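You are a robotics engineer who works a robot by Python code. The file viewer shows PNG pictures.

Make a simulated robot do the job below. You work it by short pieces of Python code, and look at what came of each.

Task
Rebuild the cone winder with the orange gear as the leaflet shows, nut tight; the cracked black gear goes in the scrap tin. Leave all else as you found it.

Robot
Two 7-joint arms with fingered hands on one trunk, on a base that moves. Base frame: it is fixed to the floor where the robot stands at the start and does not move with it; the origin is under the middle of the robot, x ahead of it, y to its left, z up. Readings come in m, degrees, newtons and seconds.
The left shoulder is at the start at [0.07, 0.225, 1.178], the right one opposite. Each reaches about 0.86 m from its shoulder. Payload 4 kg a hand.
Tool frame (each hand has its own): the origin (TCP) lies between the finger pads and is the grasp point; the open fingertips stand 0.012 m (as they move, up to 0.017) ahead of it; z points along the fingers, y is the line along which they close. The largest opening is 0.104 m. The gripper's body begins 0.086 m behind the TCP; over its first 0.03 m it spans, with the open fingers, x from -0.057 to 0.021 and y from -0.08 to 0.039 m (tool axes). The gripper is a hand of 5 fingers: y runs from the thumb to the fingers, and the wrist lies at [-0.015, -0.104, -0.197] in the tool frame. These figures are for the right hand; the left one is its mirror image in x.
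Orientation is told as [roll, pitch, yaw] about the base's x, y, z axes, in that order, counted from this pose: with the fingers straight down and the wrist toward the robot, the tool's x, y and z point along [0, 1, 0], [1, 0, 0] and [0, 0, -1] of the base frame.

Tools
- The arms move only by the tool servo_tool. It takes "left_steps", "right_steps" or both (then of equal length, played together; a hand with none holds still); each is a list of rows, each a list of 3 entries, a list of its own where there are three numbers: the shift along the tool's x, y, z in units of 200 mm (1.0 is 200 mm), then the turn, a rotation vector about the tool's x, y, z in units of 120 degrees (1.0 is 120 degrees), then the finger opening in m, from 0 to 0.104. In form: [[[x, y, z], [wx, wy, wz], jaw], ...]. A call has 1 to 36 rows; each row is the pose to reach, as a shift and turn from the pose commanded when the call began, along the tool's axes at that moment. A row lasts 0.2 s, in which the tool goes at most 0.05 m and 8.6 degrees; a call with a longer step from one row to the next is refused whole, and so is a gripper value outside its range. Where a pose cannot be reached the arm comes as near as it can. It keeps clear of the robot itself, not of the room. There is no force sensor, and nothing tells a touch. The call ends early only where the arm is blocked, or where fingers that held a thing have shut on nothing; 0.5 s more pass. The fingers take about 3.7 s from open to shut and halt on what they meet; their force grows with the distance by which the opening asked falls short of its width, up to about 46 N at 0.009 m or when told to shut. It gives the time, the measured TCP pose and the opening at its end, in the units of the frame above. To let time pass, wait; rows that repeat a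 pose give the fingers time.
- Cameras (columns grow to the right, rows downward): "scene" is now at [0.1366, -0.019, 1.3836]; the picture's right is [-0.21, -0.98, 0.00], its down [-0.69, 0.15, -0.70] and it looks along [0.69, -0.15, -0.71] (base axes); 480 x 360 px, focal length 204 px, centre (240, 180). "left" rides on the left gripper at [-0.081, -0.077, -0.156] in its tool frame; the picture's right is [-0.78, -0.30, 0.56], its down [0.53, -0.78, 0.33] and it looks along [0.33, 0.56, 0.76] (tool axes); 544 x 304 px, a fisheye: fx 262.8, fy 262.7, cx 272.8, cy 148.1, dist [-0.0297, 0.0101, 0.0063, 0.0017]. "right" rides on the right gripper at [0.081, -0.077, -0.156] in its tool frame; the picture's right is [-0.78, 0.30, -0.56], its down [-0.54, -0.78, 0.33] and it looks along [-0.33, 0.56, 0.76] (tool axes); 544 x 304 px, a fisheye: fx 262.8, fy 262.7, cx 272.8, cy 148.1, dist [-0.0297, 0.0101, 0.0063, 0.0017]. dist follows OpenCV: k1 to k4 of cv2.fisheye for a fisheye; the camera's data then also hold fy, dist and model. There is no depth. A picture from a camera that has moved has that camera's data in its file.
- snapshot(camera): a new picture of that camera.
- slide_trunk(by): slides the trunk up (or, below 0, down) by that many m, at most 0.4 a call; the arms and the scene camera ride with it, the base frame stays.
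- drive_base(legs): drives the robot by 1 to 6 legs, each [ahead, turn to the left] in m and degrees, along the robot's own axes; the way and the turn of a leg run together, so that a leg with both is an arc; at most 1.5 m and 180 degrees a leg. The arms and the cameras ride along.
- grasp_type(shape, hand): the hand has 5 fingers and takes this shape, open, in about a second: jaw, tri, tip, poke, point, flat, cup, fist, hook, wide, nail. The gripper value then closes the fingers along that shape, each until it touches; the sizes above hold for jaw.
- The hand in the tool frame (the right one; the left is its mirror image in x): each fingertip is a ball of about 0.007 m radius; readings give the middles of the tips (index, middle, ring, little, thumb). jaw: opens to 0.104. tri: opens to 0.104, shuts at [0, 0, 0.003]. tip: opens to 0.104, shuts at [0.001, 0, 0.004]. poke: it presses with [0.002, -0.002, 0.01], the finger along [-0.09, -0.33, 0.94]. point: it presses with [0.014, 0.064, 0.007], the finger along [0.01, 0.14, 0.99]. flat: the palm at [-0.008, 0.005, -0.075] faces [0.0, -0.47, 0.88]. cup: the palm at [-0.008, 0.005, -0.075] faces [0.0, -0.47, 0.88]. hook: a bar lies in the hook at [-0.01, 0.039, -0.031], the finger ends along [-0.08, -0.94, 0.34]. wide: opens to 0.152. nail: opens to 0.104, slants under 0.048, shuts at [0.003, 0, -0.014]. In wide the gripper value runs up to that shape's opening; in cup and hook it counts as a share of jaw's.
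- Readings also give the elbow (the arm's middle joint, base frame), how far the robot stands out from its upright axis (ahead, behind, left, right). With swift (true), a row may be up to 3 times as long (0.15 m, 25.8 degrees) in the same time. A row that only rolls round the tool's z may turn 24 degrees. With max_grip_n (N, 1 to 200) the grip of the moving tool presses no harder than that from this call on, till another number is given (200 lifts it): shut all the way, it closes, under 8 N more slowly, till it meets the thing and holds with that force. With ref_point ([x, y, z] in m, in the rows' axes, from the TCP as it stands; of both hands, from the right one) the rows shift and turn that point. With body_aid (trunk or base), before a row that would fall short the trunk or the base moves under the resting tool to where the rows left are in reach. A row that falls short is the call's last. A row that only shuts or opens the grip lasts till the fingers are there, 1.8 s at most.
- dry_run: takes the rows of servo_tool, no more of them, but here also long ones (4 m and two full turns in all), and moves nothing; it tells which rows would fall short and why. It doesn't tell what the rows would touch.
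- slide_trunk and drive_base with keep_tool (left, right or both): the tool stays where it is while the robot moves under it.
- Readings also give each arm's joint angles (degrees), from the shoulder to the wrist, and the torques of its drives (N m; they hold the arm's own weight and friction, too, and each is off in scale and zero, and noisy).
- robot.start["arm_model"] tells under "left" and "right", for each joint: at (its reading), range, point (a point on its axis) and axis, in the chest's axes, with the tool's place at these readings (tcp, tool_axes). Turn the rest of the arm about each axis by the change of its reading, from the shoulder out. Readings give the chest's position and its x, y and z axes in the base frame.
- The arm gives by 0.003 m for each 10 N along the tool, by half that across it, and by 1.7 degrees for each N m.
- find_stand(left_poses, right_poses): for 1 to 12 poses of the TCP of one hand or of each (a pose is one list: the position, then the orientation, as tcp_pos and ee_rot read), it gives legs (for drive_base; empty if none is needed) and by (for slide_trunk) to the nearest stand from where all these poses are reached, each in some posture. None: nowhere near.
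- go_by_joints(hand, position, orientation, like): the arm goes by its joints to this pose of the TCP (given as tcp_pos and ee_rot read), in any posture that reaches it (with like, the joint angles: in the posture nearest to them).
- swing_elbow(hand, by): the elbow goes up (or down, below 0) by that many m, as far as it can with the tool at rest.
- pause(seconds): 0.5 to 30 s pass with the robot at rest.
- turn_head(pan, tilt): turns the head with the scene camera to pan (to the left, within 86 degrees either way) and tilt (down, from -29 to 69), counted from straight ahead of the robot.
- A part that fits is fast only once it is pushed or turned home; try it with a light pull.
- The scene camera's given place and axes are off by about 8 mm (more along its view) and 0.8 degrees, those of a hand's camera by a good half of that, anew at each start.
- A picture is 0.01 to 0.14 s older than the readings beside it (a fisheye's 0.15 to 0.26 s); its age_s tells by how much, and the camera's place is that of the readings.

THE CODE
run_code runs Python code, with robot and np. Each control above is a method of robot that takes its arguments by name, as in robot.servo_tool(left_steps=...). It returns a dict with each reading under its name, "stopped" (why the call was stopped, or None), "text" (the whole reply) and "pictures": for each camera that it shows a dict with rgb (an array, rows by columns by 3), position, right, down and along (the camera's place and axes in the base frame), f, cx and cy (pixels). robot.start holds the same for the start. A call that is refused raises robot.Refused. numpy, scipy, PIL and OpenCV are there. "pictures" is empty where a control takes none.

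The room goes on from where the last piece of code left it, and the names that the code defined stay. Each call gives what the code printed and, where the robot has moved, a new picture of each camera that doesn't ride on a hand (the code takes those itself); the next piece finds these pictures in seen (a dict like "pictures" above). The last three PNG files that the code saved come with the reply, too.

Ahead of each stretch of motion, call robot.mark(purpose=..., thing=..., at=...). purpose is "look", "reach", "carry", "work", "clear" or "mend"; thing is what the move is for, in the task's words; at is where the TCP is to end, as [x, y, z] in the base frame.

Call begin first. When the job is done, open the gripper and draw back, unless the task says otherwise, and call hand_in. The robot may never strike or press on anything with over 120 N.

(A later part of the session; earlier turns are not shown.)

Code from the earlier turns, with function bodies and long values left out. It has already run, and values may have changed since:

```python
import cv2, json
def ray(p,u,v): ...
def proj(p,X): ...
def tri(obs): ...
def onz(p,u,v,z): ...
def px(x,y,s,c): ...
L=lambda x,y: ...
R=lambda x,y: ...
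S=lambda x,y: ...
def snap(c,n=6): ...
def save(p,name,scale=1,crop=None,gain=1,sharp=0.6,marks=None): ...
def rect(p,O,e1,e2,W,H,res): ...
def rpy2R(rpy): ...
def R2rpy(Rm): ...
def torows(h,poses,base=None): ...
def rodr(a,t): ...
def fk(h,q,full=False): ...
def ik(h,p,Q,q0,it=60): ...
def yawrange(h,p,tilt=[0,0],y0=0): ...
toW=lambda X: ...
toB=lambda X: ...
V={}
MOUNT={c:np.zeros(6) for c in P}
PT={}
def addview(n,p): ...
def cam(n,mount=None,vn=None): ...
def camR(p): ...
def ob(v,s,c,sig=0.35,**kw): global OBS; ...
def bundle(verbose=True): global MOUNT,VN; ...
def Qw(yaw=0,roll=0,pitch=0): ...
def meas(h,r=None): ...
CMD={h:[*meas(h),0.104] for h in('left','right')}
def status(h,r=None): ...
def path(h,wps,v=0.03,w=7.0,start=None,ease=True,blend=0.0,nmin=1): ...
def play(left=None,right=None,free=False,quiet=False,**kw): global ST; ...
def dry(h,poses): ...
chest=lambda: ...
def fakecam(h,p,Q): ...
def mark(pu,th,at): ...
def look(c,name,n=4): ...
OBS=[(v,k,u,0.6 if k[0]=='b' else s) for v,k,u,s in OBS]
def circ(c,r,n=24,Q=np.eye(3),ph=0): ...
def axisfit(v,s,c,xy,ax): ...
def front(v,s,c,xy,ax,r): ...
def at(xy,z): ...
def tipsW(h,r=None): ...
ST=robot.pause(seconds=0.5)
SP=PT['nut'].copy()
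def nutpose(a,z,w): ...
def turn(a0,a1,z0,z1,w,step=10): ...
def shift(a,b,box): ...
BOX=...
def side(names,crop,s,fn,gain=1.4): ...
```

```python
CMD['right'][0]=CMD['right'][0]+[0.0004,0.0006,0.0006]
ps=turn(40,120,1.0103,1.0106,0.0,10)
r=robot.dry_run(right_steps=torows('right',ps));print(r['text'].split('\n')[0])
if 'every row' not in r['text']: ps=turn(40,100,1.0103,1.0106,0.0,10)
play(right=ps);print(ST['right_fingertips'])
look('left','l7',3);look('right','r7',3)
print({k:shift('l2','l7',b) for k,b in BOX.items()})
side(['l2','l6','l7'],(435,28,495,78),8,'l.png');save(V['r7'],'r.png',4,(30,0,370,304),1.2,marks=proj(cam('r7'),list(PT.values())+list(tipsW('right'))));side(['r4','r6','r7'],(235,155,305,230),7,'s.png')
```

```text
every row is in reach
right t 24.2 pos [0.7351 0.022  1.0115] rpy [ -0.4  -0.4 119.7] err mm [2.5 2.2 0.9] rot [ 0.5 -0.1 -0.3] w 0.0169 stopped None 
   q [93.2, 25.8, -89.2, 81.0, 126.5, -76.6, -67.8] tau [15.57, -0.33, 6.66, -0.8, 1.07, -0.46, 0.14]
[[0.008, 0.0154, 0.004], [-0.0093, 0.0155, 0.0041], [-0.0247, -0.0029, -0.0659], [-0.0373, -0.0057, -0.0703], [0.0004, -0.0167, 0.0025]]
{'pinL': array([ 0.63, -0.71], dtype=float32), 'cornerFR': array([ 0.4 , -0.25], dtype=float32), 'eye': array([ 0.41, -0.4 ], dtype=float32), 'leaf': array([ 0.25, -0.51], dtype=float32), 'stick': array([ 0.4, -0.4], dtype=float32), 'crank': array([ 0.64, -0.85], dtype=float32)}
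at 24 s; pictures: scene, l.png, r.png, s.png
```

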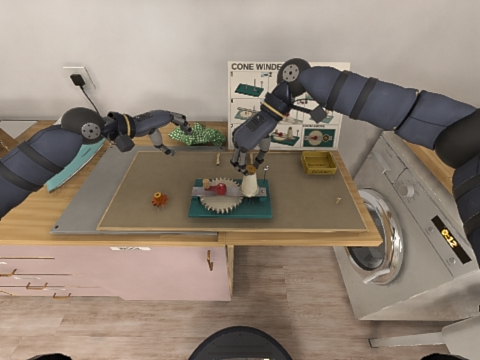

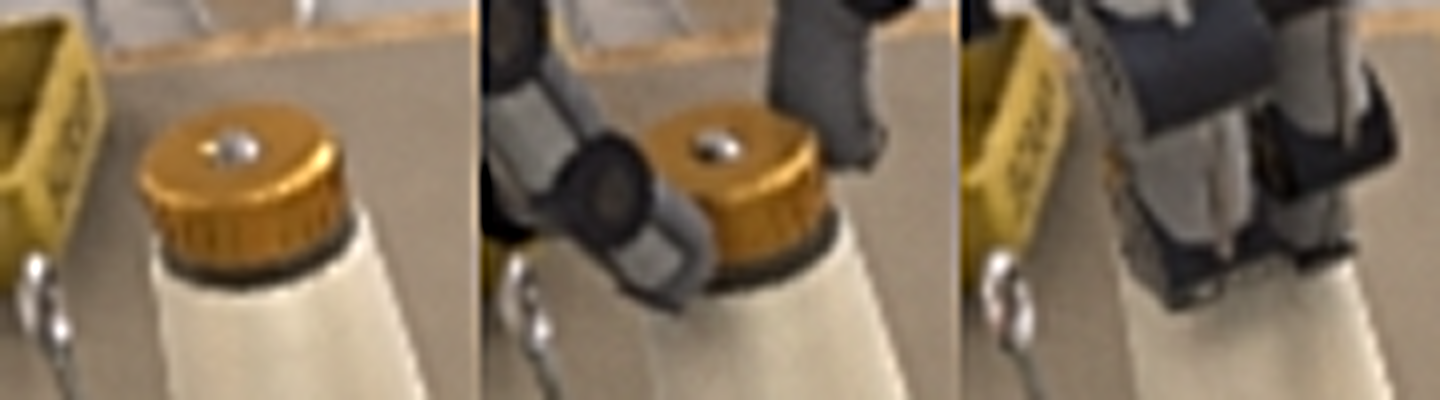

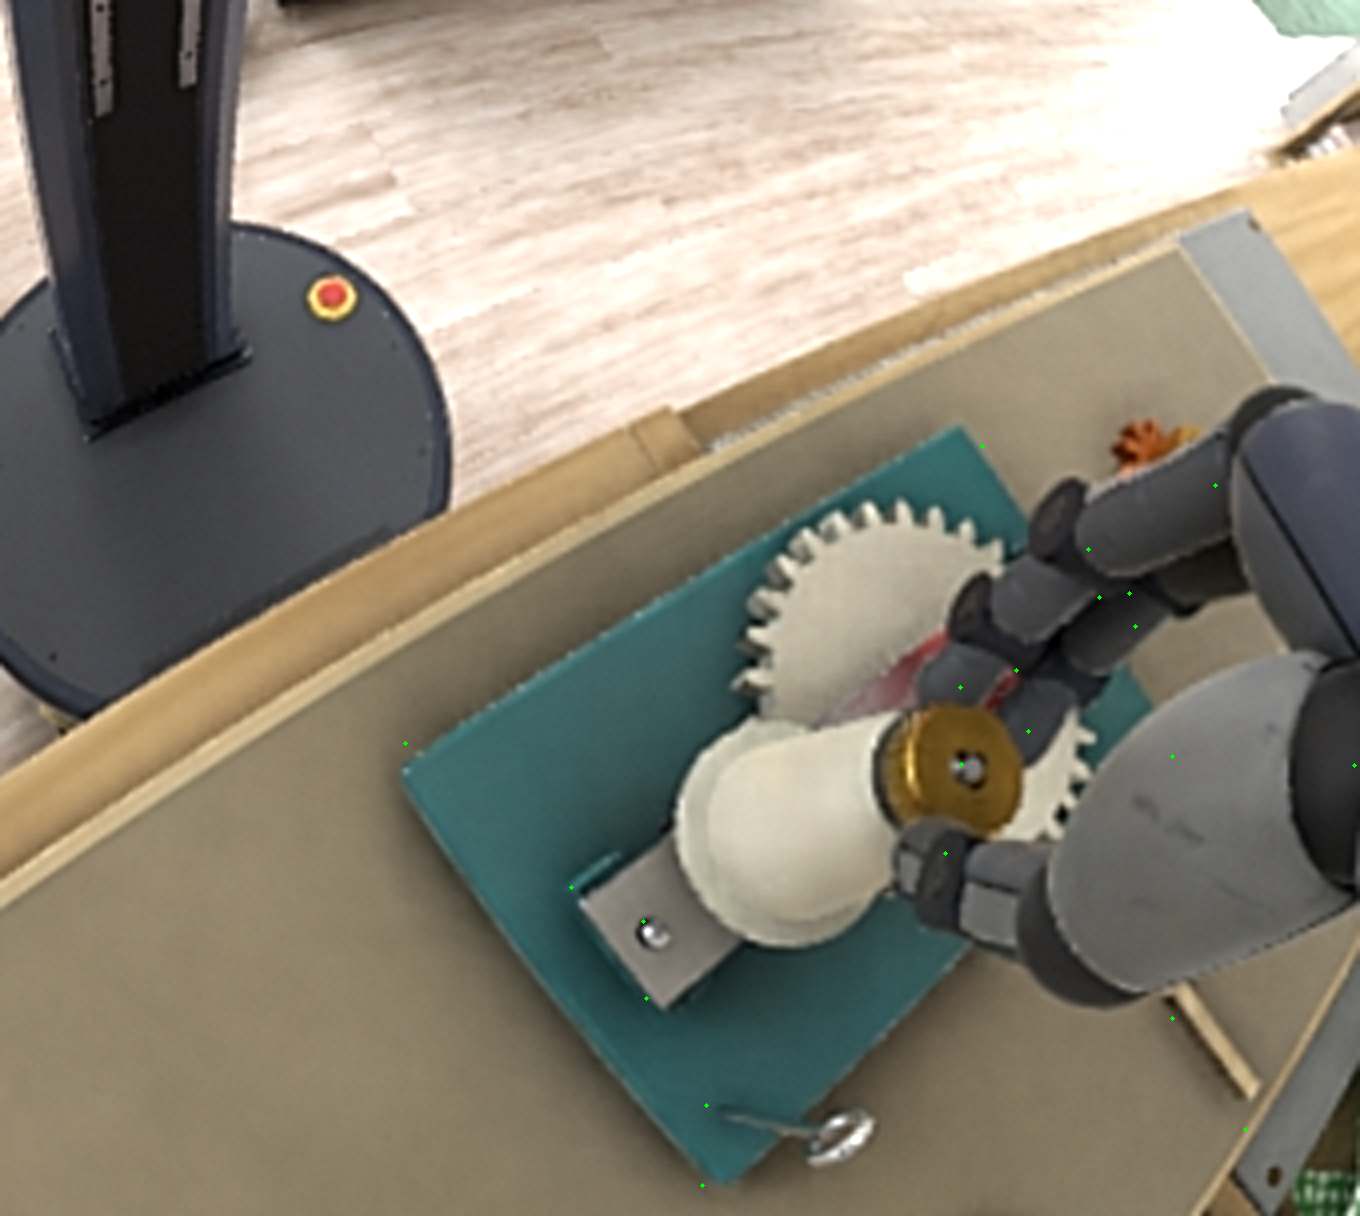

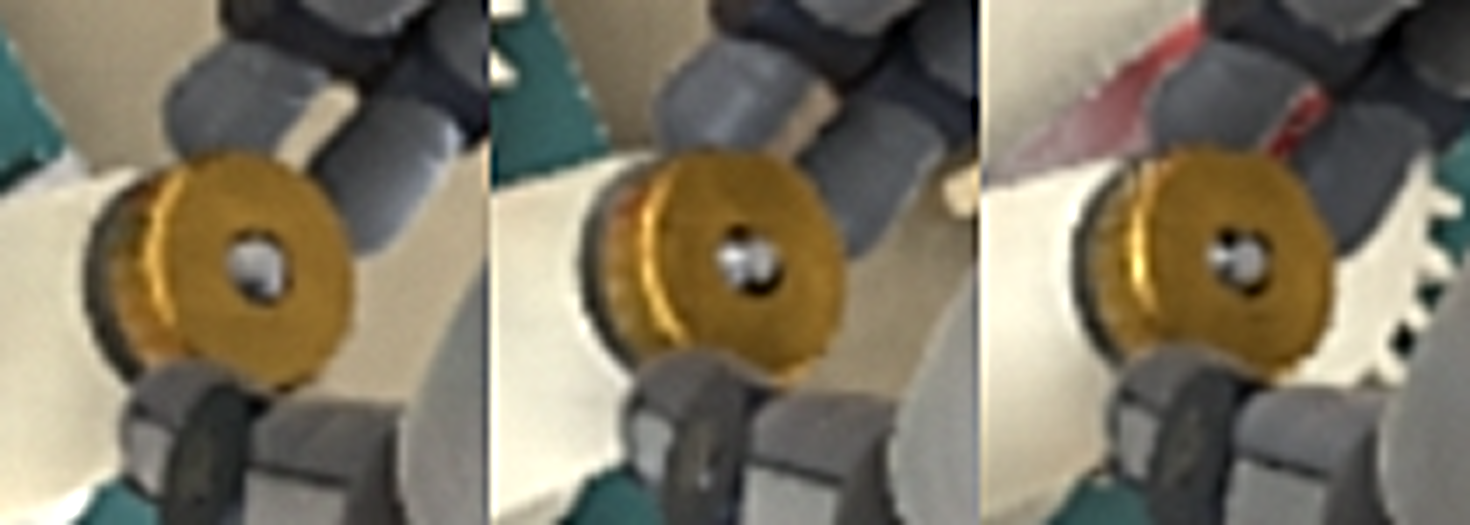

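```python
z=1.0106
play(right=[nutpose(120,z,0.046)]+turn(120,-60,z,z,0.046,18));print(ST['right_fingertips'])
def settle(t=0.5):
    global ST
    ST=robot.pause(seconds=t)
settle();status('right')
look('left','l8',3);look('right','r8',3)
print({k:shift('l2','l8',b) for k,b in BOX.items()})
side(['l2','l8'],(435,28,495,78),10,'l.png');save(V['r8'],'r.png',4,(30,60,370,304),1.2,marks=proj(cam('r8'),list(PT.values())+list(tipsW('right'))));side(['r4','r8'],(235,155,305,230),10,'s.png')
```

```text
right t 27.9 pos [0.7309 0.021  1.0121] rpy [  0.3   0.1 -60.1] err mm [-0.7 -0.5  1.5] rot [ 0.2 -0.2 -0.1] w 0.0464 stopped None 
   q [112.1, 4.3, -109.4, 93.8, 89.8, -102.0, 143.7] tau [14.49, 1.58, 5.52, -3.95, -0.43, -0.62, -0.01]
[[0.008, 0.0298, 0.0044], [-0.0094, 0.03, 0.0042], [-0.0252, -0.0075, -0.055], [-0.0355, -0.0084, -0.0624], [-0.0001, -0.0313, 0.0043]]
right t 28.4 pos [0.7308 0.0212 1.0119] rpy [  0.3   0.  -60.1] err mm [-0.8 -0.3  1.3] rot [ 0.1 -0.3 -0.1] w 0.0464 stopped None 
   q [112.1, 4.3, -109.4, 93.9, 89.7, -102.0, 143.6] tau [14.87, 2.24, 5.64, -3.96, -0.49, -0.52, -0.01]
{'pinL': array([ 0.16, -0.12], dtype=float32), 'cornerFR': array([-0.02,  0.01], dtype=float32), 'eye': array([0.22, 0.24], dtype=float32), 'leaf': array([-0.03, -0.07], dtype=float32), 'stick': array([ 0.09, -0.05], dtype=float32), 'crank': array([ 0.01, -0.2 ], dtype=float32)}
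at 28 s; pictures: scene, l.png, r.png, s.png
```

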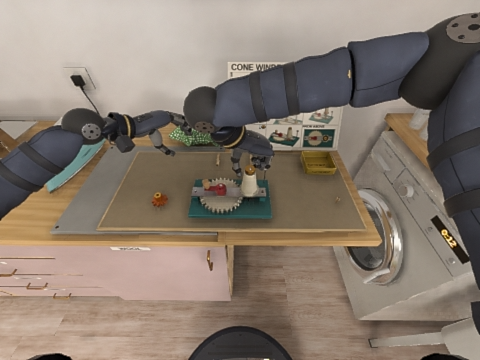

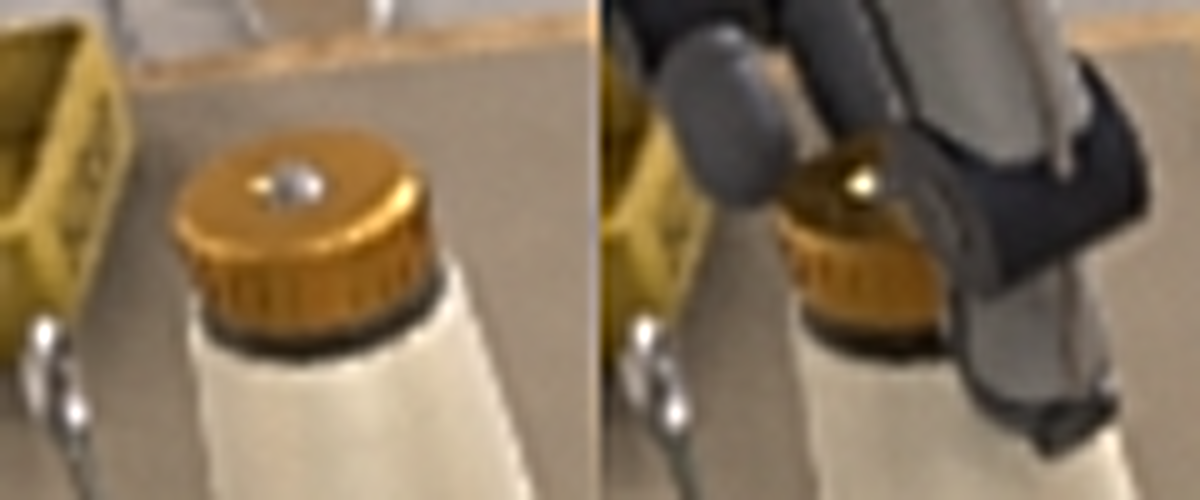

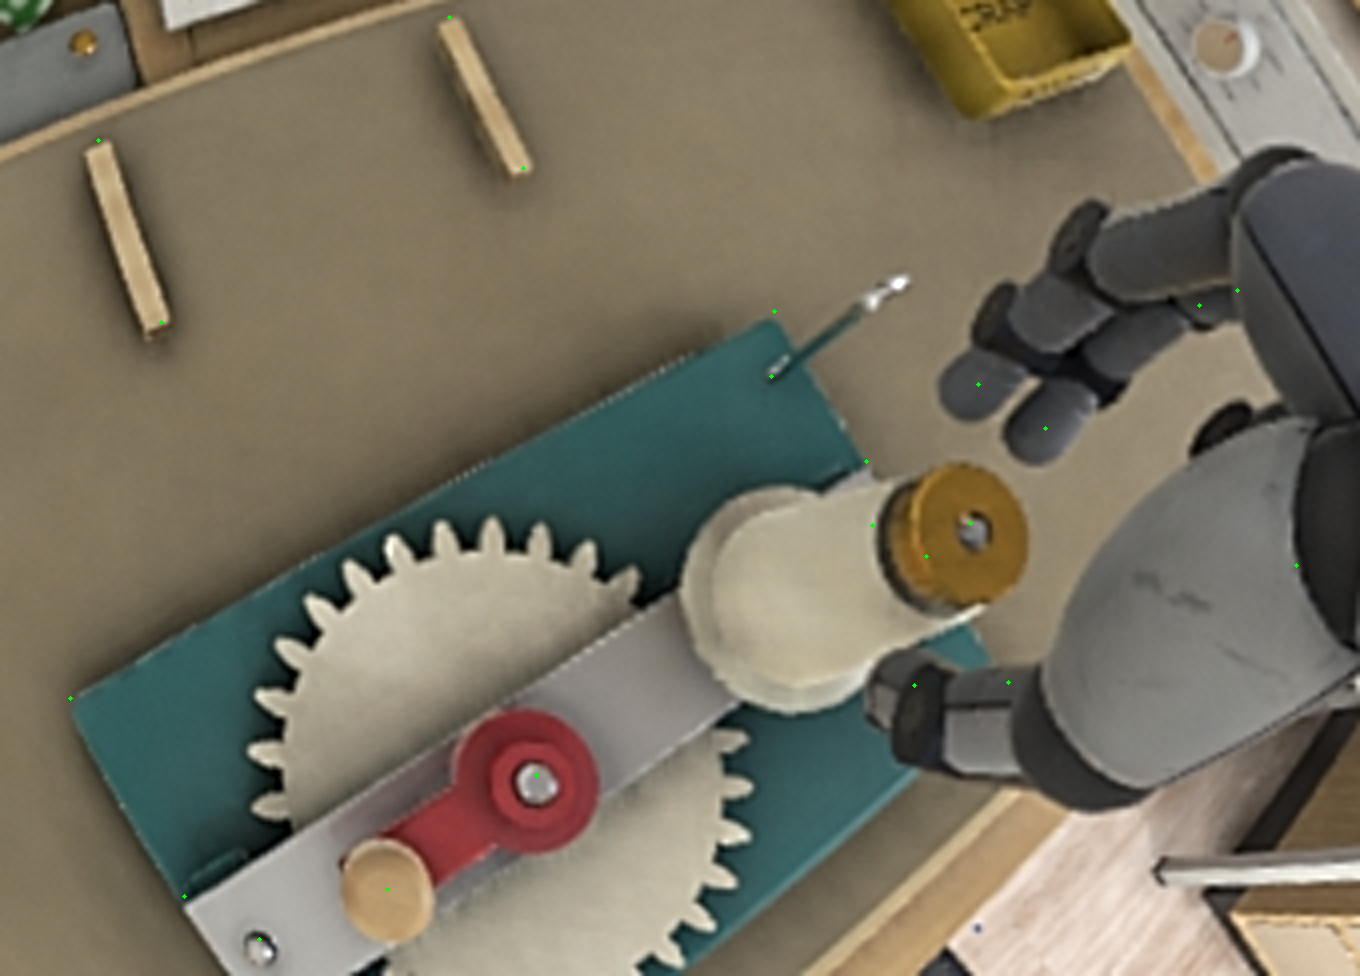

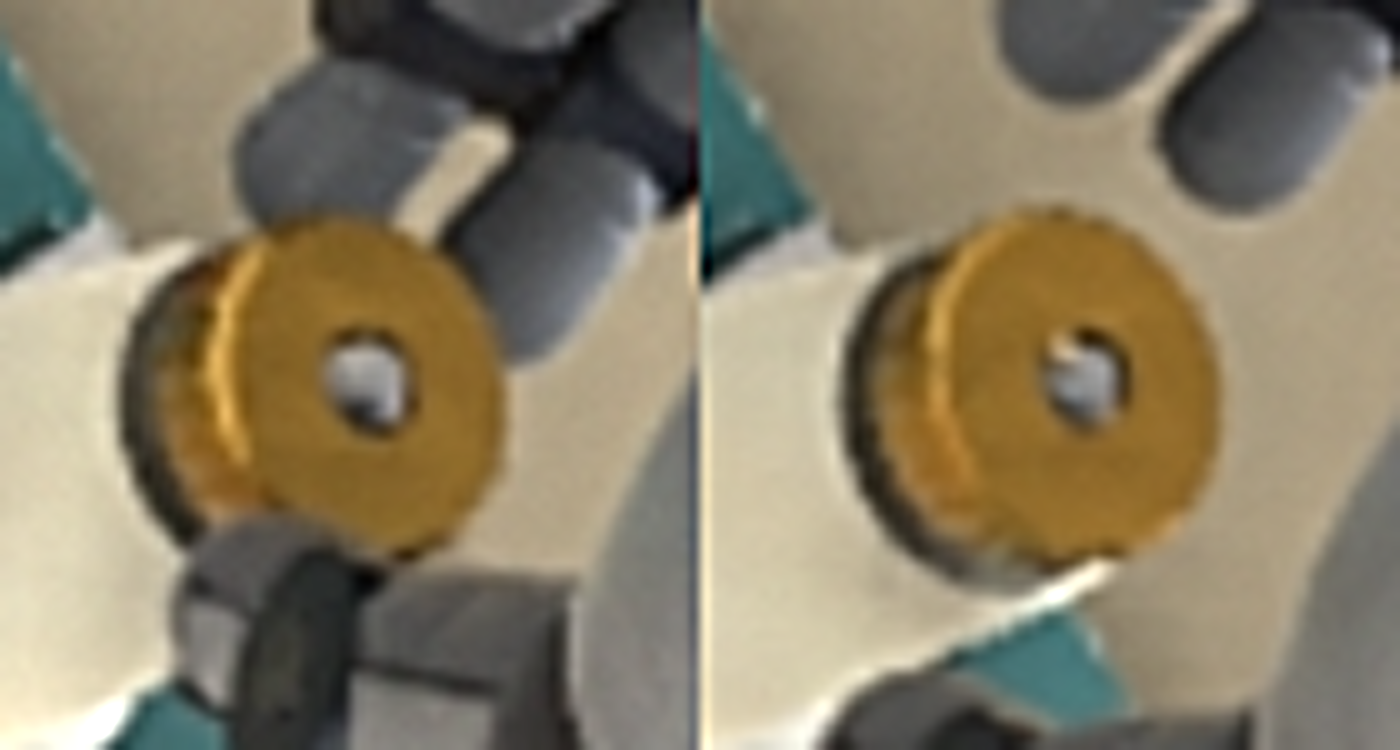

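```python
CMD['right'][0]=CMD['right'][0]+[0.0003,0.0003,0.001]
z=1.0098
play(right=[nutpose(-60,z,0.038),nutpose(-60,z,0.0)]+turn(-60,120,z,z+0.002,0.0,11),max_grip_n=16);print(ST['right_fingertips'])
settle();status('right')
look('left','l9',2);look('right','r9',3)
print({k:shift('l2','l9',b) for k,b in BOX.items()})
save(V['r9'],'r.png',5,(100,90,370,304),1.1,marks=proj(cam('r9'),list(PT.values())+list(tipsW('right'))));side(['r4','r7','r9'],(235,155,305,230),7,'s.png')
```

```text
right t 34.1 pos [0.7307 0.0221 1.0106] rpy [  0.   -0.5 120. ] err mm [-1.9  2.3 -1.2] rot [0.4 0.2 0. ] w 0.0175 stopped None 
   q [92.9, 25.6, -89.3, 81.0, 126.6, -76.7, -68.0] tau [17.3, 1.14, 7.14, -2.14, 0.63, -0.73, 0.15]
[[0.0081, 0.0141, 0.0042], [-0.0079, 0.0155, 0.005], [-0.0251, -0.0033, -0.0655], [-0.0375, -0.0057, -0.0701], [-0.0009, -0.0188, 0.0021]]
right t 34.6 pos [0.7307 0.0221 1.0106] rpy [  0.   -0.5 119.9] err mm [-1.9  2.3 -1.2] rot [ 0.4  0.2 -0.1] w 0.0174 stopped None 
   q [92.9, 25.6, -89.3, 80.9, 126.6, -76.8, -68.0] tau [17.74, 1.09, 7.13, -1.64, 0.67, -0.71, 0.15]
{'pinL': array([ 0.48, -0.8 ], dtype=float32), 'cornerFR': array([ 0.36, -0.2 ], dtype=float32), 'eye': array([ 0.35, -0.28], dtype=float32), 'leaf': array([ 0.26, -0.42], dtype=float32), 'stick': array([ 0.32, -0.4 ], dtype=float32), 'crank': array([ 0.02, -0.76], dtype=float32)}
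at 35 s; pictures: scene, r.png, s.png
```

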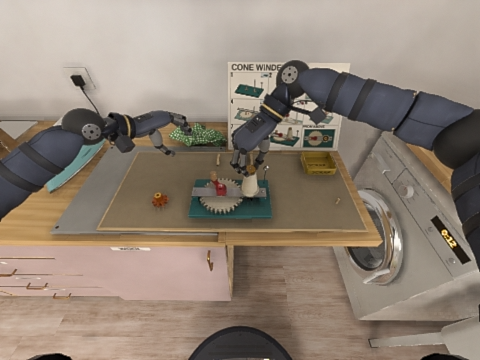

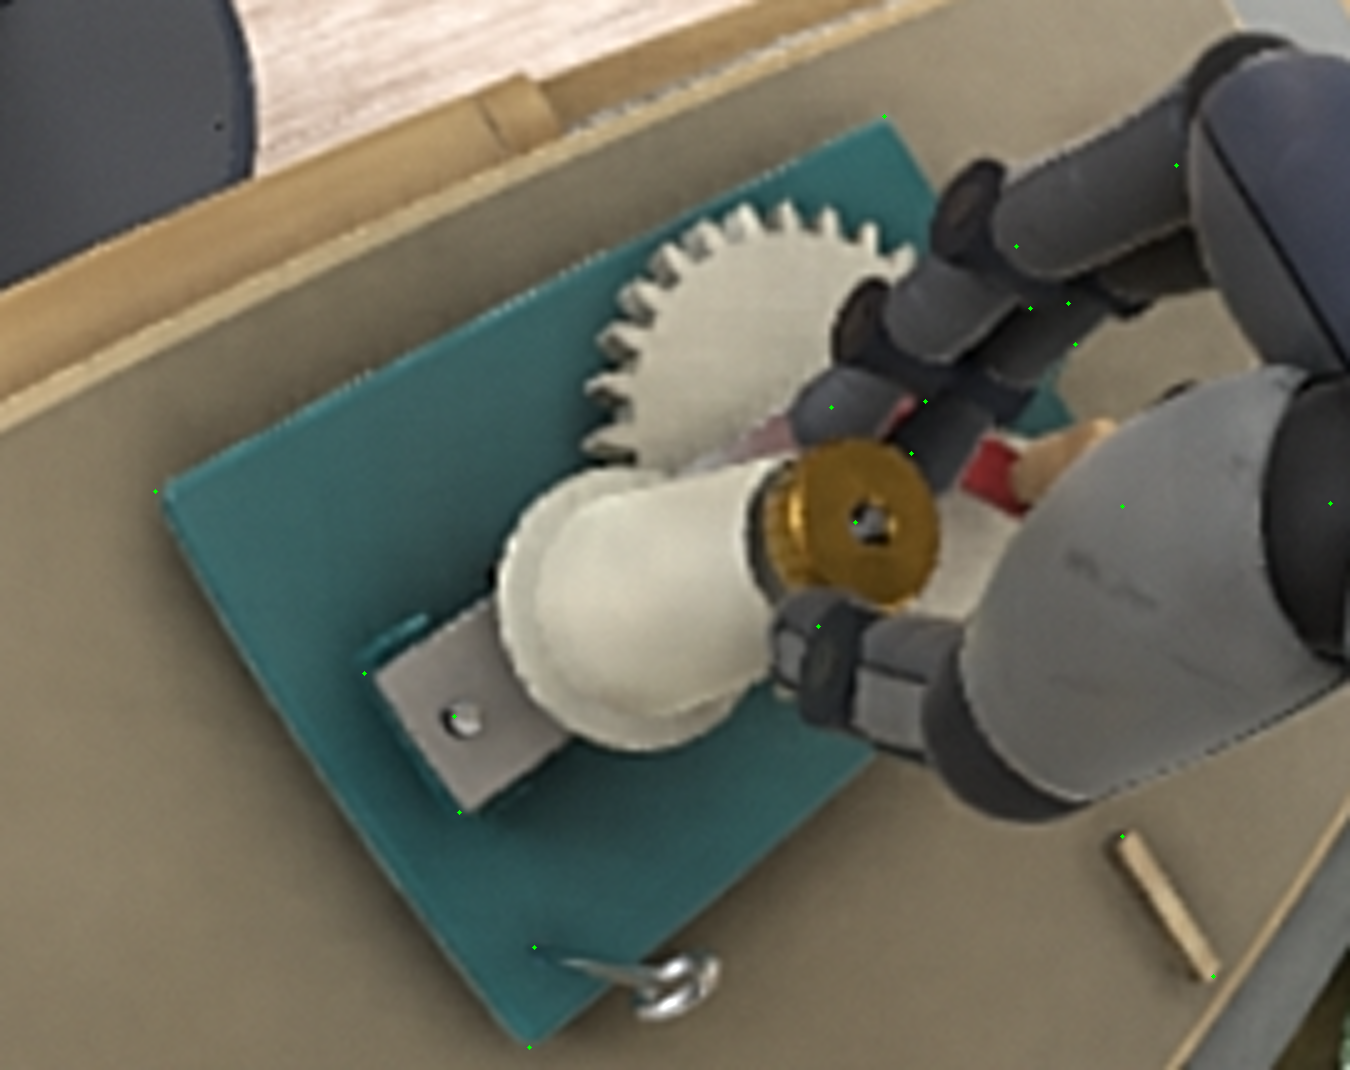

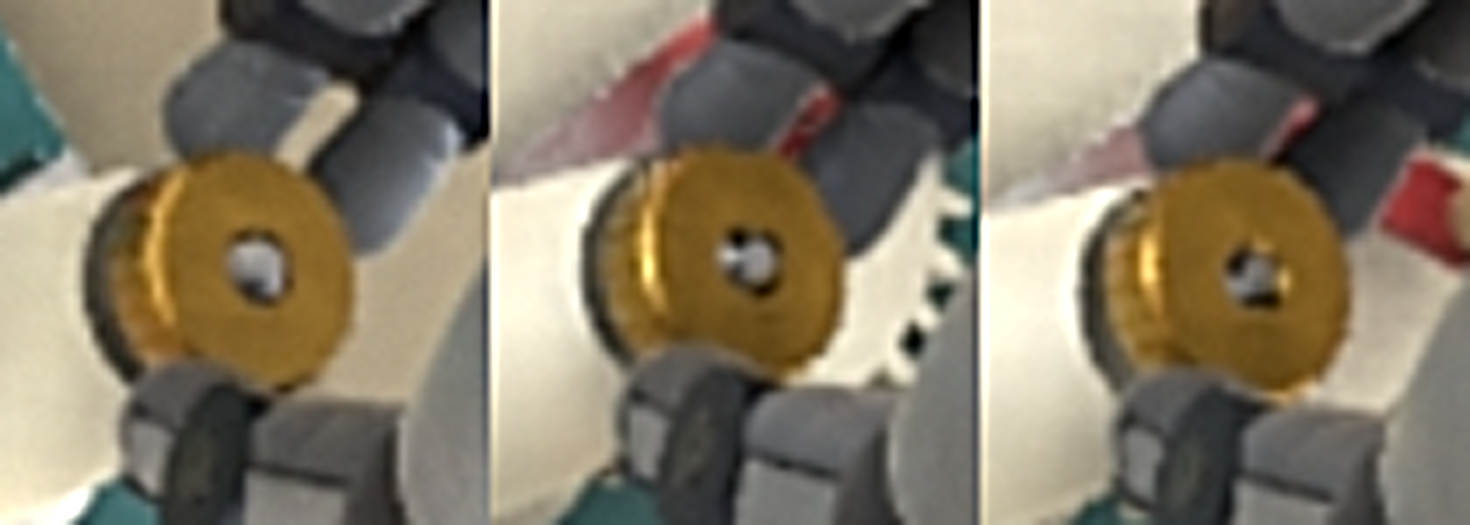

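```python
z=1.0120
play(right=[nutpose(120,1.0115,0.046)]+turn(120,-60,z,z,0.046,18),quiet=True)
play(right=[nutpose(-60,z,0.0)]+turn(-60,120,z,z+0.003,0.0,11));print(ST['right_fingertips'])
settle();status('right')
look('left','l10',2);look('right','r10',3)
print({k:shift('l2','l10',b) for k,b in BOX.items()})
save(V['r10'],'r.png',5,(100,90,370,304),1.1,marks=proj(cam('r10'),list(PT.values())+list(tipsW('right'))));side(['r7','r9','r10'],(235,155,305,230),7,'s.png')
```

```text
right t 44.0 pos [0.7319 0.02   1.0128] rpy [  0.   -0.3 119.9] err mm [-0.7  0.2 -2.2] rot [ 0.3  0.1 -0.1] w 0.0153 stopped None 
   q [94.3, 25.7, -90.8, 80.9, 128.0, -76.3, -68.4] tau [18.08, 0.39, 7.71, -1.06, 1.27, -0.6, 0.17]
[[0.0086, 0.0159, 0.0052], [-0.01, 0.0165, 0.0039], [-0.0255, -0.0042, -0.0656], [-0.0371, -0.0061, -0.0697], [-0.0009, -0.0157, 0.0028]]
right t 44.5 pos [0.7321 0.02   1.013 ] rpy [  0.1  -0.2 120. ] err mm [-0.5  0.2 -2. ] rot [0.1 0.2 0. ] w 0.0152 stopped None 
   q [94.4, 25.6, -90.8, 80.8, 128.0, -76.5, -68.4] tau [18.67, 0.1, 8.24, -1.64, 1.31, -0.3, 0.07]
{'pinL': array([ 0.73, -0.34], dtype=float32), 'cornerFR': array([ 0.44, -0.15], dtype=float32), 'eye': array([ 0.54, -0.27], dtype=float32), 'leaf': array([ 0.17, -0.47], dtype=float32), 'stick': array([ 0.44, -0.25], dtype=float32), 'crank': array([ 0.32, -0.5 ], dtype=float32)}
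at 44 s; pictures: scene, r.png, s.png
```

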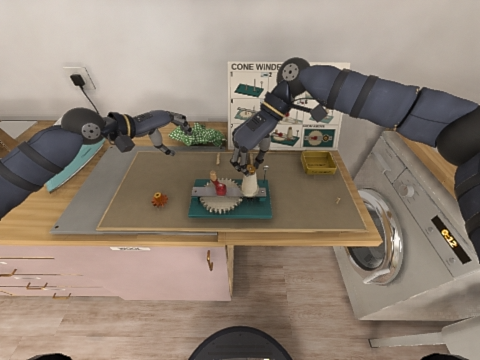

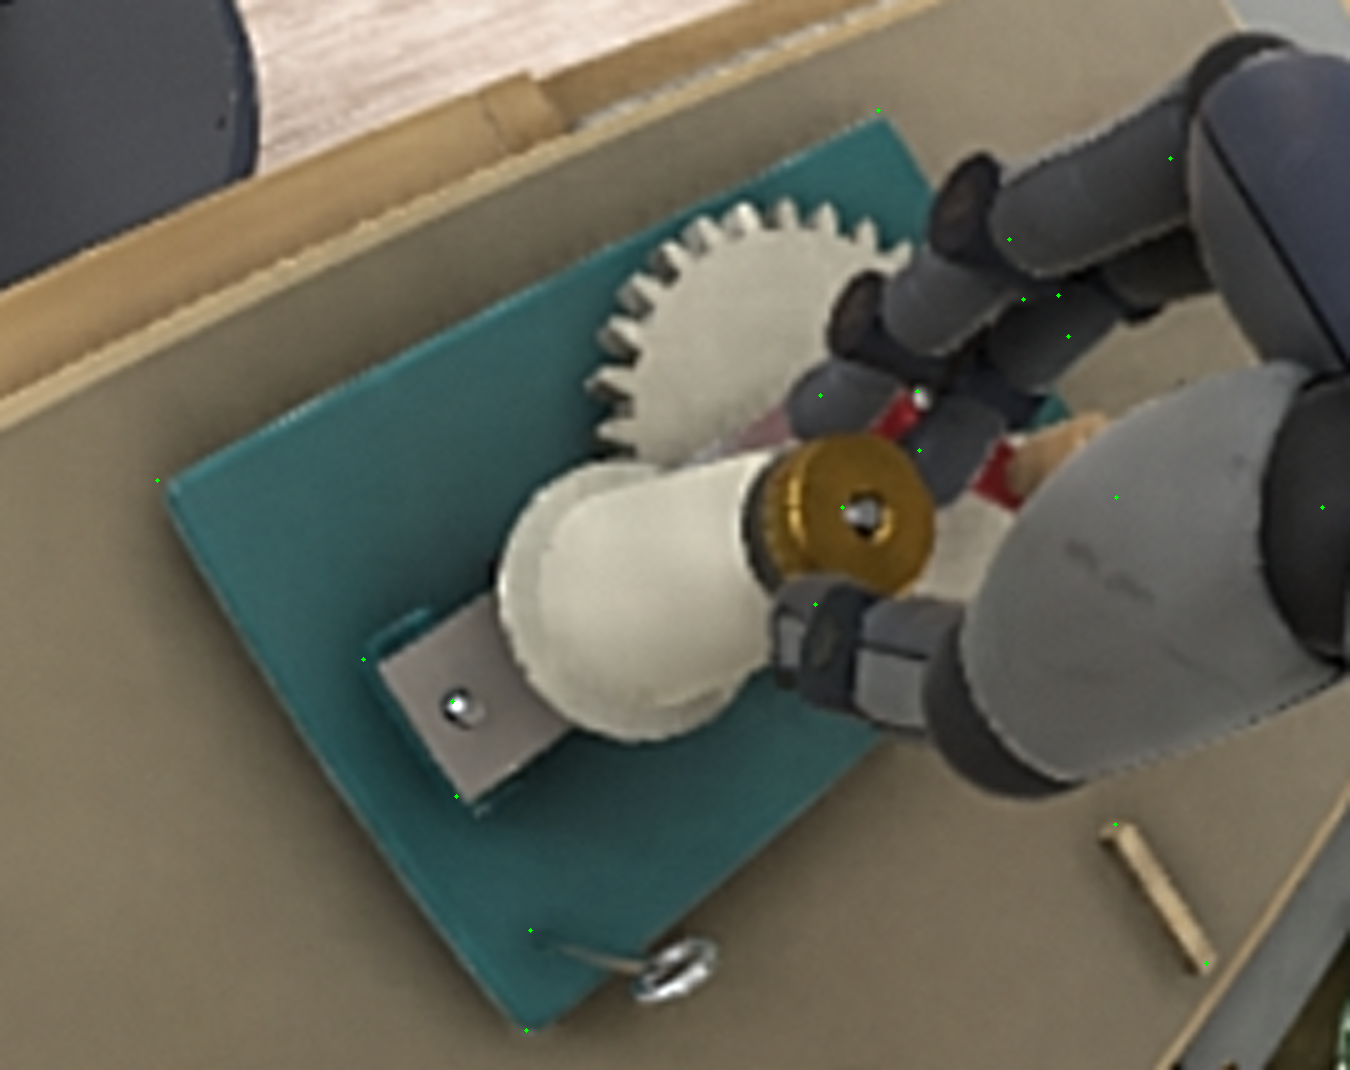

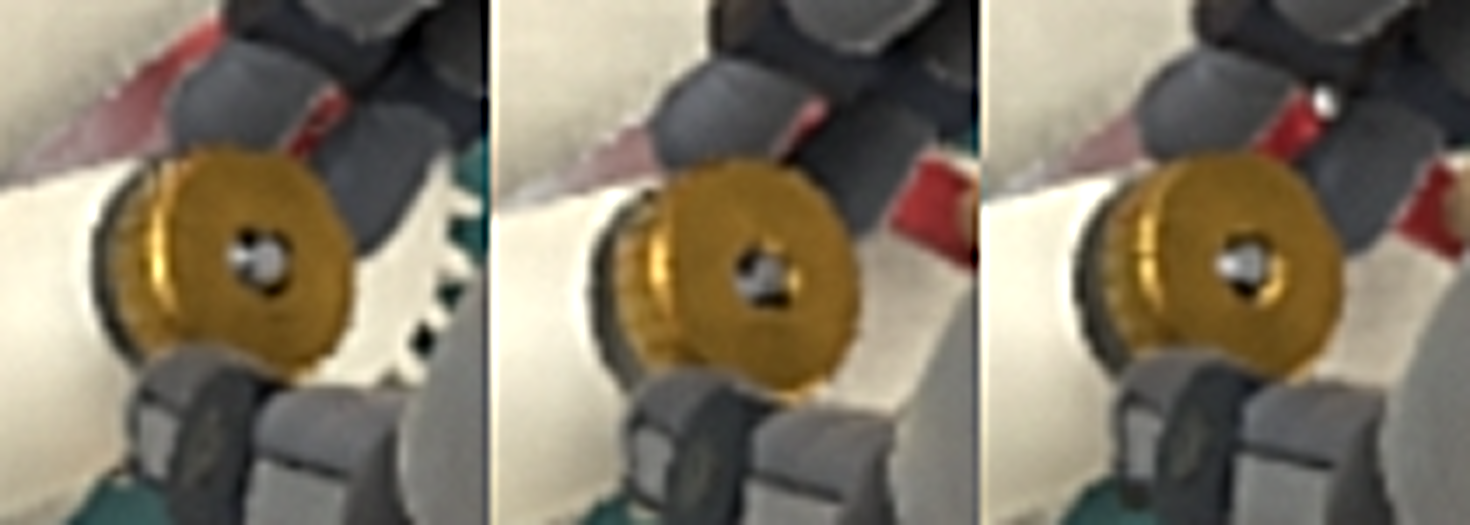

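```python
ob('r9',5,(100,90),0.5,bFR=(160,490),bFL=(886,117),pFR=(375,676),pBR=(468,814),hR=(461,719),s2n=(1126,836),s2f=(1214,976),bBR=(533,1045))
ob('r10',5,(100,90),0.5,bFR=(162,486),bFL=(882,114),pFR=(378,667),pBR=(469,803),hR=(462,708),s2n=(1122,826),s2f=(1207,966),bBR=(533,1033),ax=(921,398))
ob('r8',4,(30,60),0.5,ax=(537,783),bBL=(69,703),bBR=(775,316),pBL=(185,905),hL=(260,948),eyeb=(770,378),s1n=(159,326),s1f=(97,143),s2n=(523,170),s2f=(449,19))
bundle()
def intool(v,X,h=None):
    h=h or V[v]['cam'];p,Q=meas(h,V[v]['st']);return (np.asarray(X)-p)@Q
for v,xy in(('r7',(262,260)),('r9',(765-490,279)),('r10',(1247-980,267))):
    o,d=ray(cam(v),*px(*xy,7,(235,155)));o2=intool(v,o);d2=intool(v,o+d)-o2
    print(v,[ (o2+d2*(zz-o2[2])/d2[2]).round(4) for zz in(0,0.002,0.004)])
z=1.0120
play(right=[nutpose(120,1.013,0.0),nutpose(120,1.013,0.046)]+turn(120,-60,z,z,0.046,18))
look('left','l11',3);side(['l2','l8','l11'],(435,28,495,78),8,'l.png')
```

```text
scene [-0.0031  0.002  -0.0033 -0.0006  0.0001 -0.0031] +- [0.0029 0.0032 0.0024 0.005  0.0045 0.003 ]
left [ 0.001   0.0043 -0.0062  0.008  -0.0029 -0.0009] +- [0.0013 0.0012 0.0012 0.0023 0.002  0.0018]
right [-0.003   0.0068 -0.0019  0.0164  0.0118  0.0081] +- [0.0011 0.0009 0.0013 0.0021 0.0022 0.0019]
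ax [0.733  0.1028 0.9448] +- [0.0004 0.0004 0.0016] {'r10': [0.9, -1.3], 'r8': [0.2, -0.7]}
bBL [0.8021 0.1907 0.8952] +- [0.0006 0.0006 0.0016] {'l2': [0.3, 0.8]}
bBR [ 0.8012 -0.0419  0.8951] +- [0.0004 0.0005 0.0016] {'r0': [0.3, 0.8], 'r1': [0.3, 1.0], 'l2': [0.6, 0.7], 'r2': [0.3, 0.6], 'r9': [1.0, 0.3], 'r10': [0.8, 0.1]}
bFL [0.6648 0.1917 0.8951] +- [0.0006 0.0007 0.0016] {'l0': [-0.8, 1.2], 'r0': [0.0, -0.9], 's0': [-0.6, 0.5], 'l2': [0.6, -1.6]}
bFR [ 0.6637 -0.0413  0.8951] +- [0.0004 0.0004 0.0016] {'r0': [0.8, -0.1], 'l1': [0.8, 0.3], 'r1': [-0.1, 0.6], 'r10': [0.7, -0.1]}
eyeb [ 0.7843 -0.0266  0.8985] +- [0.0004 0.0005 0.0016] {}
hL [0.7336 0.1773 0.9178] +- [0.0005 0.0005 0.0016] {}
hR [ 0.7328 -0.0173  0.9169] +- [0.0004 0.0004 0.0016] {'r2': [1.0, 0.4], 'r9': [0.6, -0.7]}
knob [0.7329 0.143  0.9604] +- [0.0004 0.0005 0.0016] {}
nut [0.7321 0.0219 1.0104] +- [0.0004 0.0004 0.0016] {'r3': [0.5, -0.6]}
og [0.7274 0.2895 0.9071] +- [0.0043 0.0019 0.0057] {}
pBL [0.7499 0.1869 0.9162] +- [0.0005 0.0005 0.0015] {}
pBR [ 0.7485 -0.0275  0.9163] +- [0.0004 0.0004 0.0015] {'r1': [0.3, 0.8]}
pFL [0.7176 0.1872 0.9162] +- [0.0005 0.0006 0.0015] {}
pFR [ 0.7167 -0.0273  0.916 ] +- [0.0004 0.0003 0.0015] {'r1': [0.6, -0.3], 'r9': [0.1, -0.6]}
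peg [ 0.7194 -0.2411  0.9064] +- [0.0008 0.001  0.0019] {}
pegb [ 0.7215 -0.2416  0.8839] +- [0.0008 0.001  0.0019] {}
s1f [0.9374 0.1264 0.8918] +- [0.001  0.0007 0.0018] {'r2': [0.6, -0.1], 'r3': [-0.6, -0.2]}
s1n [0.877  0.1265 0.8918] +- [0.0007 0.0006 0.0018] {}
s2f [0.8859 0.0429 0.9685] +- [0.0016 0.001  0.0024] {'l2': [-4.9, -24.0], 'r1': [-26.2, -33.4], 'r2': [-13.2, -8.8], 'r3': [-0.6, 4.2], 'r9': [-1.6, 21.4], 'r10': [-2.1, 21.0], 'r8': [0.4, 0.7]}
s2n [0.8717 0.013  0.9013] +- [0.0016 0.0014 0.0031] {'l2': [-0.6, -1.6], 'r2': [-2.1, -0.4], 'r1': [-4.0, -4.6], 'r3': [0.1, 0.7], 'r9': [-45.4, 54.3], 'r10': [-45.6, 53.9], 'r8': [-0.4, 1.0]}
rms 15.466144262129754
r7 [array([ 0.0033, -0.0017,  0.    ]), array([ 0.0023, -0.0006,  0.002 ]), array([0.0012, 0.0005, 0.004 ])]
r9 [array([-0.0022, -0.0031,  0.    ]), array([-0.0033, -0.0021,  0.002 ]), array([-0.0044, -0.001 ,  0.004 ])]
r10 [array([-0.0016, -0.0014,  0.    ]), array([-0.0026, -0.0003,  0.002 ]), array([-0.0037,  0.0008,  0.004 ])]
right t 48.5 pos [0.7302 0.0216 1.0111] rpy [  0.2   0.  -60.1] err mm [-1.4  0.  -0.9] rot [ 0.1 -0.2 -0.1] w 0.0459 stopped None 
   q [114.9, 3.4, -112.2, 94.1, 92.7, -99.3, 143.7] tau [15.44, 2.62, 5.31, -4.46, -0.59, -0.59, -0.01]
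at 48 s; pictures: scene, l.png
```

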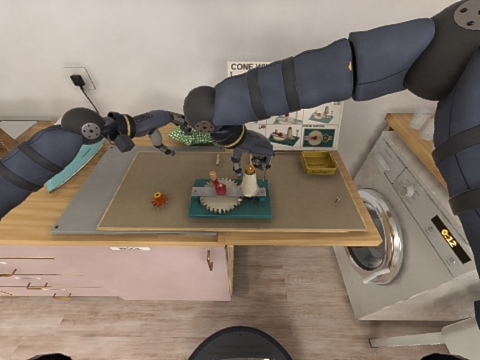

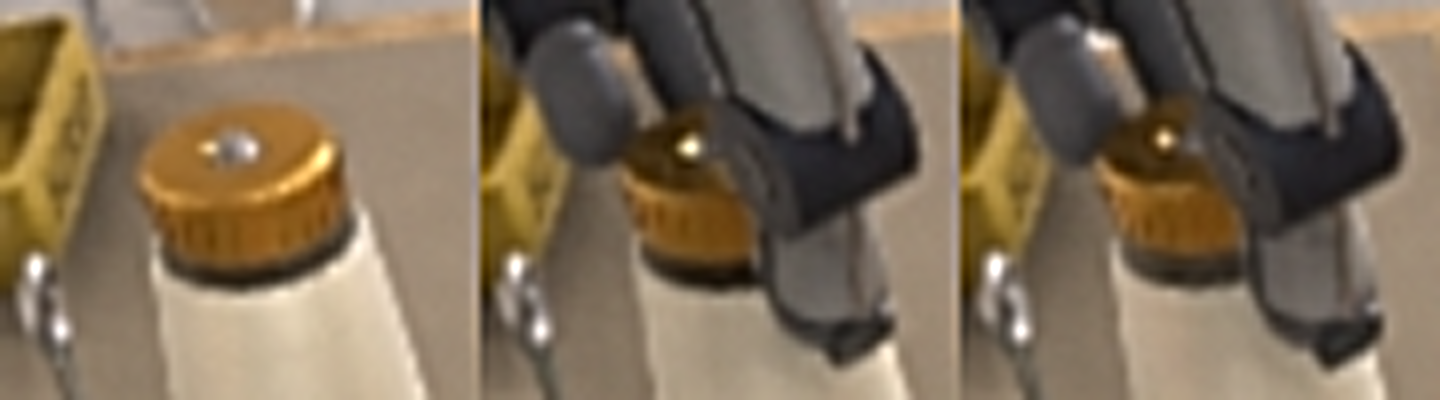

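```python
OBS=[(v,k.replace('s2','s1') if v in('r9','r10') else k,u,s) for v,k,u,s in OBS]
for k in('s2f','s2n'): PT.pop(k)
MOUNT['right']=np.array([-0.0017,0.0052,-0.0013,0.0098,0.0094,0.0026]);VN={}
bundle()
SP=PT['nut'].copy()
z=1.0125
play(right=[nutpose(-60,z,0.04),nutpose(-60,z,0.0)]+turn(-60,120,z,z+0.003,0.0,11));print(ST['right_fingertips'])
settle()
look('right','r12',3)
side(['r9','r10','r12'],(235,155,305,230),7,'s.png')
```

```text
scene [-0.0025  0.0016 -0.0039 -0.0011 -0.0008 -0.0028] +- [0.0029 0.0032 0.0024 0.005  0.0045 0.003 ]
left [-0.0002  0.0024 -0.0057  0.0021  0.0011  0.0006] +- [0.0012 0.0011 0.0012 0.0021 0.0018 0.0017]
right [-0.0024  0.0039 -0.0023  0.009   0.0113  0.0028] +- [0.001  0.0008 0.0013 0.0018 0.0018 0.0016]
ax [0.7331 0.1027 0.9448] +- [0.0004 0.0004 0.0015] {}
bBL [0.8021 0.1909 0.8953] +- [0.0006 0.0006 0.0015] {}
bBR [ 0.8013 -0.0418  0.8953] +- [0.0004 0.0004 0.0015] {}
bFL [0.6644 0.1917 0.8952] +- [0.0006 0.0007 0.0015] {'l0': [-0.9, 1.3], 'r0': [-0.2, -1.4], 's0': [-0.6, 0.6], 'l2': [0.6, -1.6]}
bFR [ 0.6634 -0.0413  0.8953] +- [0.0004 0.0004 0.0015] {'l0': [0.5, 0.7], 'r1': [-0.4, 0.6]}
eyeb [ 0.7843 -0.0273  0.8974] +- [0.0004 0.0004 0.0016] {}
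hL [0.7335 0.1774 0.9178] +- [0.0005 0.0005 0.0015] {}
hR [ 0.7326 -0.0173  0.9174] +- [0.0004 0.0004 0.0016] {'r2': [0.8, 0.3]}
knob [0.733  0.1429 0.9606] +- [0.0004 0.0005 0.0015] {}
nut [0.7326 0.0215 1.0104] +- [0.0003 0.0004 0.0015] {}
og [0.7256 0.2888 0.9089] +- [0.0042 0.0019 0.0056] {}
pBL [0.7498 0.187  0.9165] +- [0.0005 0.0005 0.0015] {'l0': [0.1, -0.6]}
pBR [ 0.7484 -0.0276  0.9167] +- [0.0003 0.0003 0.0015] {}
pFL [0.7174 0.1872 0.9166] +- [0.0005 0.0005 0.0015] {}
pFR [ 0.7165 -0.0275  0.9165] +- [0.0003 0.0003 0.0015] {'r10': [-0.7, -0.2]}
peg [ 0.7198 -0.2418  0.9047] +- [0.0008 0.001  0.0019] {}
pegb [ 0.7217 -0.2424  0.882 ] +- [0.0008 0.001  0.0019] {}
s1f [0.9386 0.1263 0.8893] +- [0.0008 0.0006 0.0017] {}
s1n [0.8776 0.1265 0.8904] +- [0.0006 0.0005 0.0016] {}
s2f [0.9373 0.0065 0.8904] +- [0.0008 0.0007 0.0017] {'r2': [0.7, -0.3]}
s2n [0.8775 0.0067 0.8896] +- [0.0006 0.0006 0.0017] {}
rms 0.6742791567697459
right t 54.0 pos [0.7329 0.0207 1.0136] rpy [ -0.1   0.  120.2] err mm [-0.2  0.1 -1.9] rot [ 0.1 -0.1  0.2] w 0.0189 stopped None 
   q [94.4, 25.5, -91.0, 80.8, 127.8, -76.3, -68.6] tau [19.75, 0.02, 10.02, -2.2, 1.7, 0.34, 0.07]
[[0.0086, 0.0167, 0.0043], [-0.0098, 0.016, 0.0033], [-0.0255, -0.0036, -0.0653], [-0.0374, -0.006, -0.0709], [-0.0006, -0.0164, 0.0021]]
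at 54 s; pictures: scene, s.png
```

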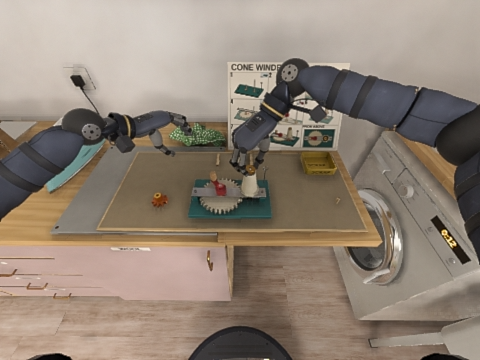

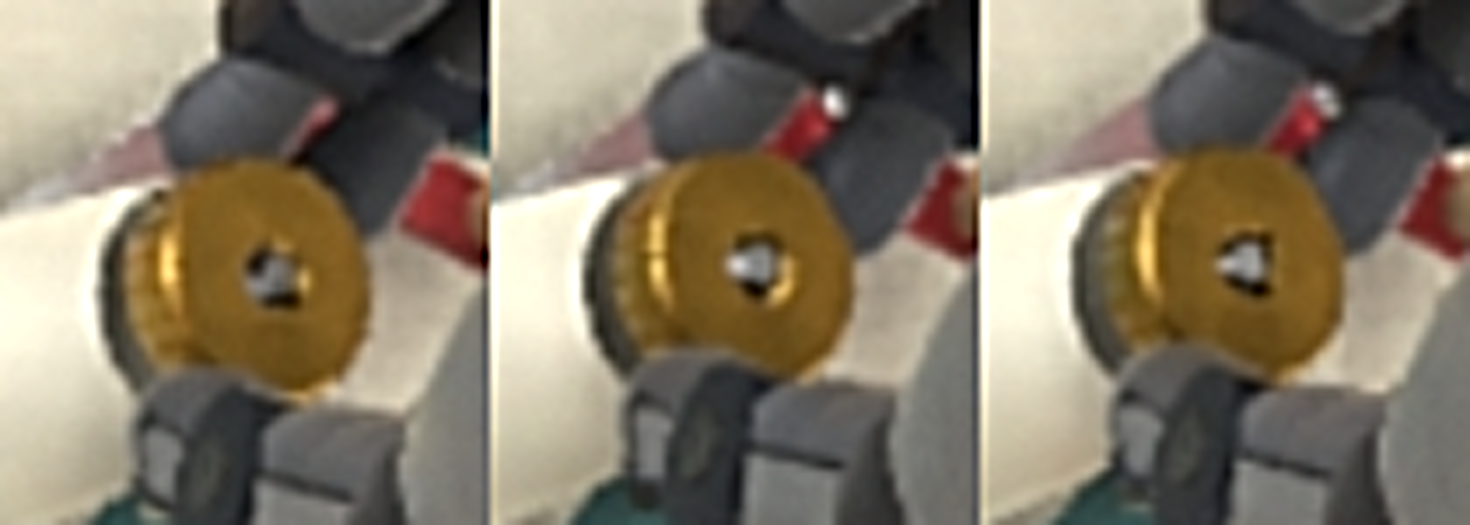

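```python
nst=4
for i in range(3):
    zl=z+0.0008;z+=0.0005;nst+=1
    play(right=[nutpose(120,zl,0.0),nutpose(120,zl,0.044)]+turn(120,-60,z,z,0.044,18),quiet=True)
    play(right=[nutpose(-60,z,0.0)]+turn(-60,120,z,z+0.003,0.0,11));print(nst,ST['right_fingertips'])
    look('right','rs%d'%nst,2)
    if ST['right_joint torques'][0]<17.0 or meas('right')[0][2]>z+0.0025: break
side(['r12']+['rs%d'%k for k in range(5,nst+1)],(235,155,305,230),5,'s.png')
```

```text
right t 64.1 pos [0.732  0.0213 1.0148] rpy [ -0.1  -0.3 120. ] err mm [-1.1  0.7 -1.2] rot [ 0.3  0.1 -0. ] w 0.0176 stopped None 
   q [95.5, 25.4, -92.3, 80.6, 129.3, -75.8, -69.1] tau [19.08, -0.55, 8.68, -2.28, 1.18, 0.39, 0.1]
5 [[0.0082, 0.0163, 0.0035], [-0.0089, 0.0144, 0.0048], [-0.0256, -0.0043, -0.0662], [-0.0371, -0.0056, -0.0718], [0.0001, -0.0166, 0.0026]]
right t 73.7 pos [0.7319 0.0217 1.014 ] rpy [  0.2  -0.1 120.1] err mm [-1.2  1.1 -2.5] rot [-0.   0.2  0.1] w 0.0166 stopped None 
   q [95.2, 25.3, -91.9, 80.6, 128.7, -76.1, -68.8] tau [19.72, 0.42, 9.02, -2.65, 1.13, 0.43, 0.05]
6 [[0.0087, 0.016, 0.0037], [-0.0085, 0.0146, 0.0037], [-0.0249, -0.0036, -0.066], [-0.0372, -0.005, -0.0703], [-0.0005, -0.0169, 0.0029]]
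right t 83.1 pos [0.733  0.021  1.0145] rpy [  0.1   0.  120. ] err mm [-0.1  0.3 -2.5] rot [-0.   0.1  0. ] w 0.0172 stopped None 
   q [95.2, 25.5, -92.0, 80.9, 128.7, -75.9, -68.7] tau [18.35, 0.33, 9.09, -2.13, 1.43, 0.24, 0.1]
7 [[0.0092, 0.0162, 0.0033], [-0.0089, 0.0167, 0.0042], [-0.026, -0.0045, -0.0655], [-0.0373, -0.0061, -0.0703], [0.0006, -0.0172, 0.0032]]
at 83 s; pictures: scene, s.png
```

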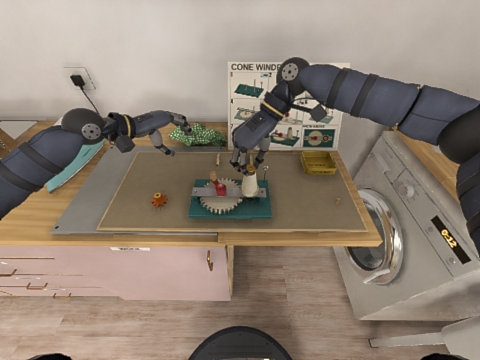

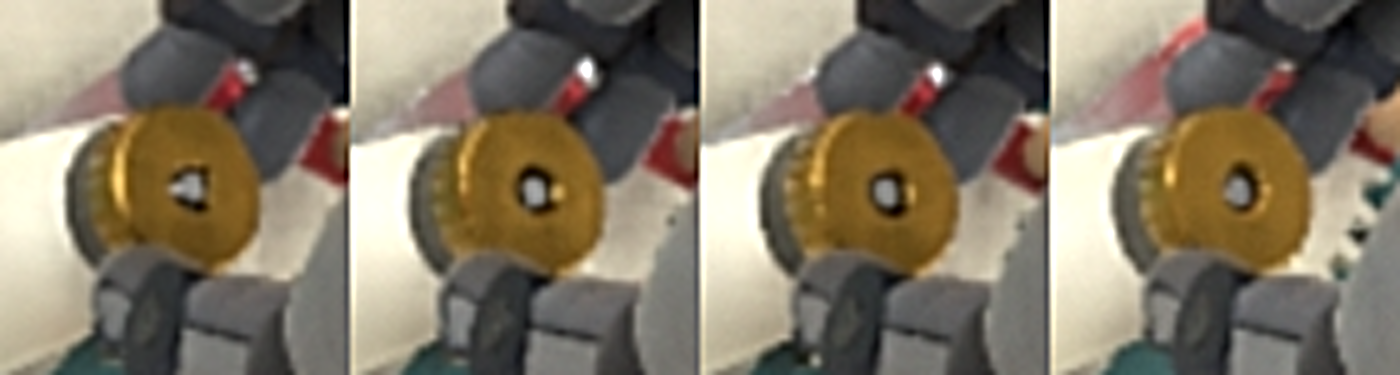

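```python
zl=z+0.0008;z+=0.0005
play(right=[nutpose(120,zl,0.0),nutpose(120,zl,0.044)]+turn(120,-60,z,z,0.044,18))
look('left','l13',4);look('right','r13',3);side(['l2','l11','l13'],(440,28,490,78),10,'l.png');side(['r8','r13'],(235,155,305,230),10,'s.png')
save(V['l13'],'r.png',4,(340,0,544,304),1.4,marks=proj(cam('l2'),list(PT.values())))
```

```text
right t 87.2 pos [0.7322 0.0224 1.0139] rpy [  0.1   0.  -60.2] err mm [ 0.1  0.  -0.6] rot [ 0.  -0.1 -0.2] w 0.0432 stopped None 
   q [117.1, 2.3, -114.5, 93.7, 94.9, -96.9, 143.2] tau [14.86, 2.59, 5.49, -4.39, -0.5, -0.55, 0.01]
at 87 s; pictures: scene, l.png, s.png, r.png
```

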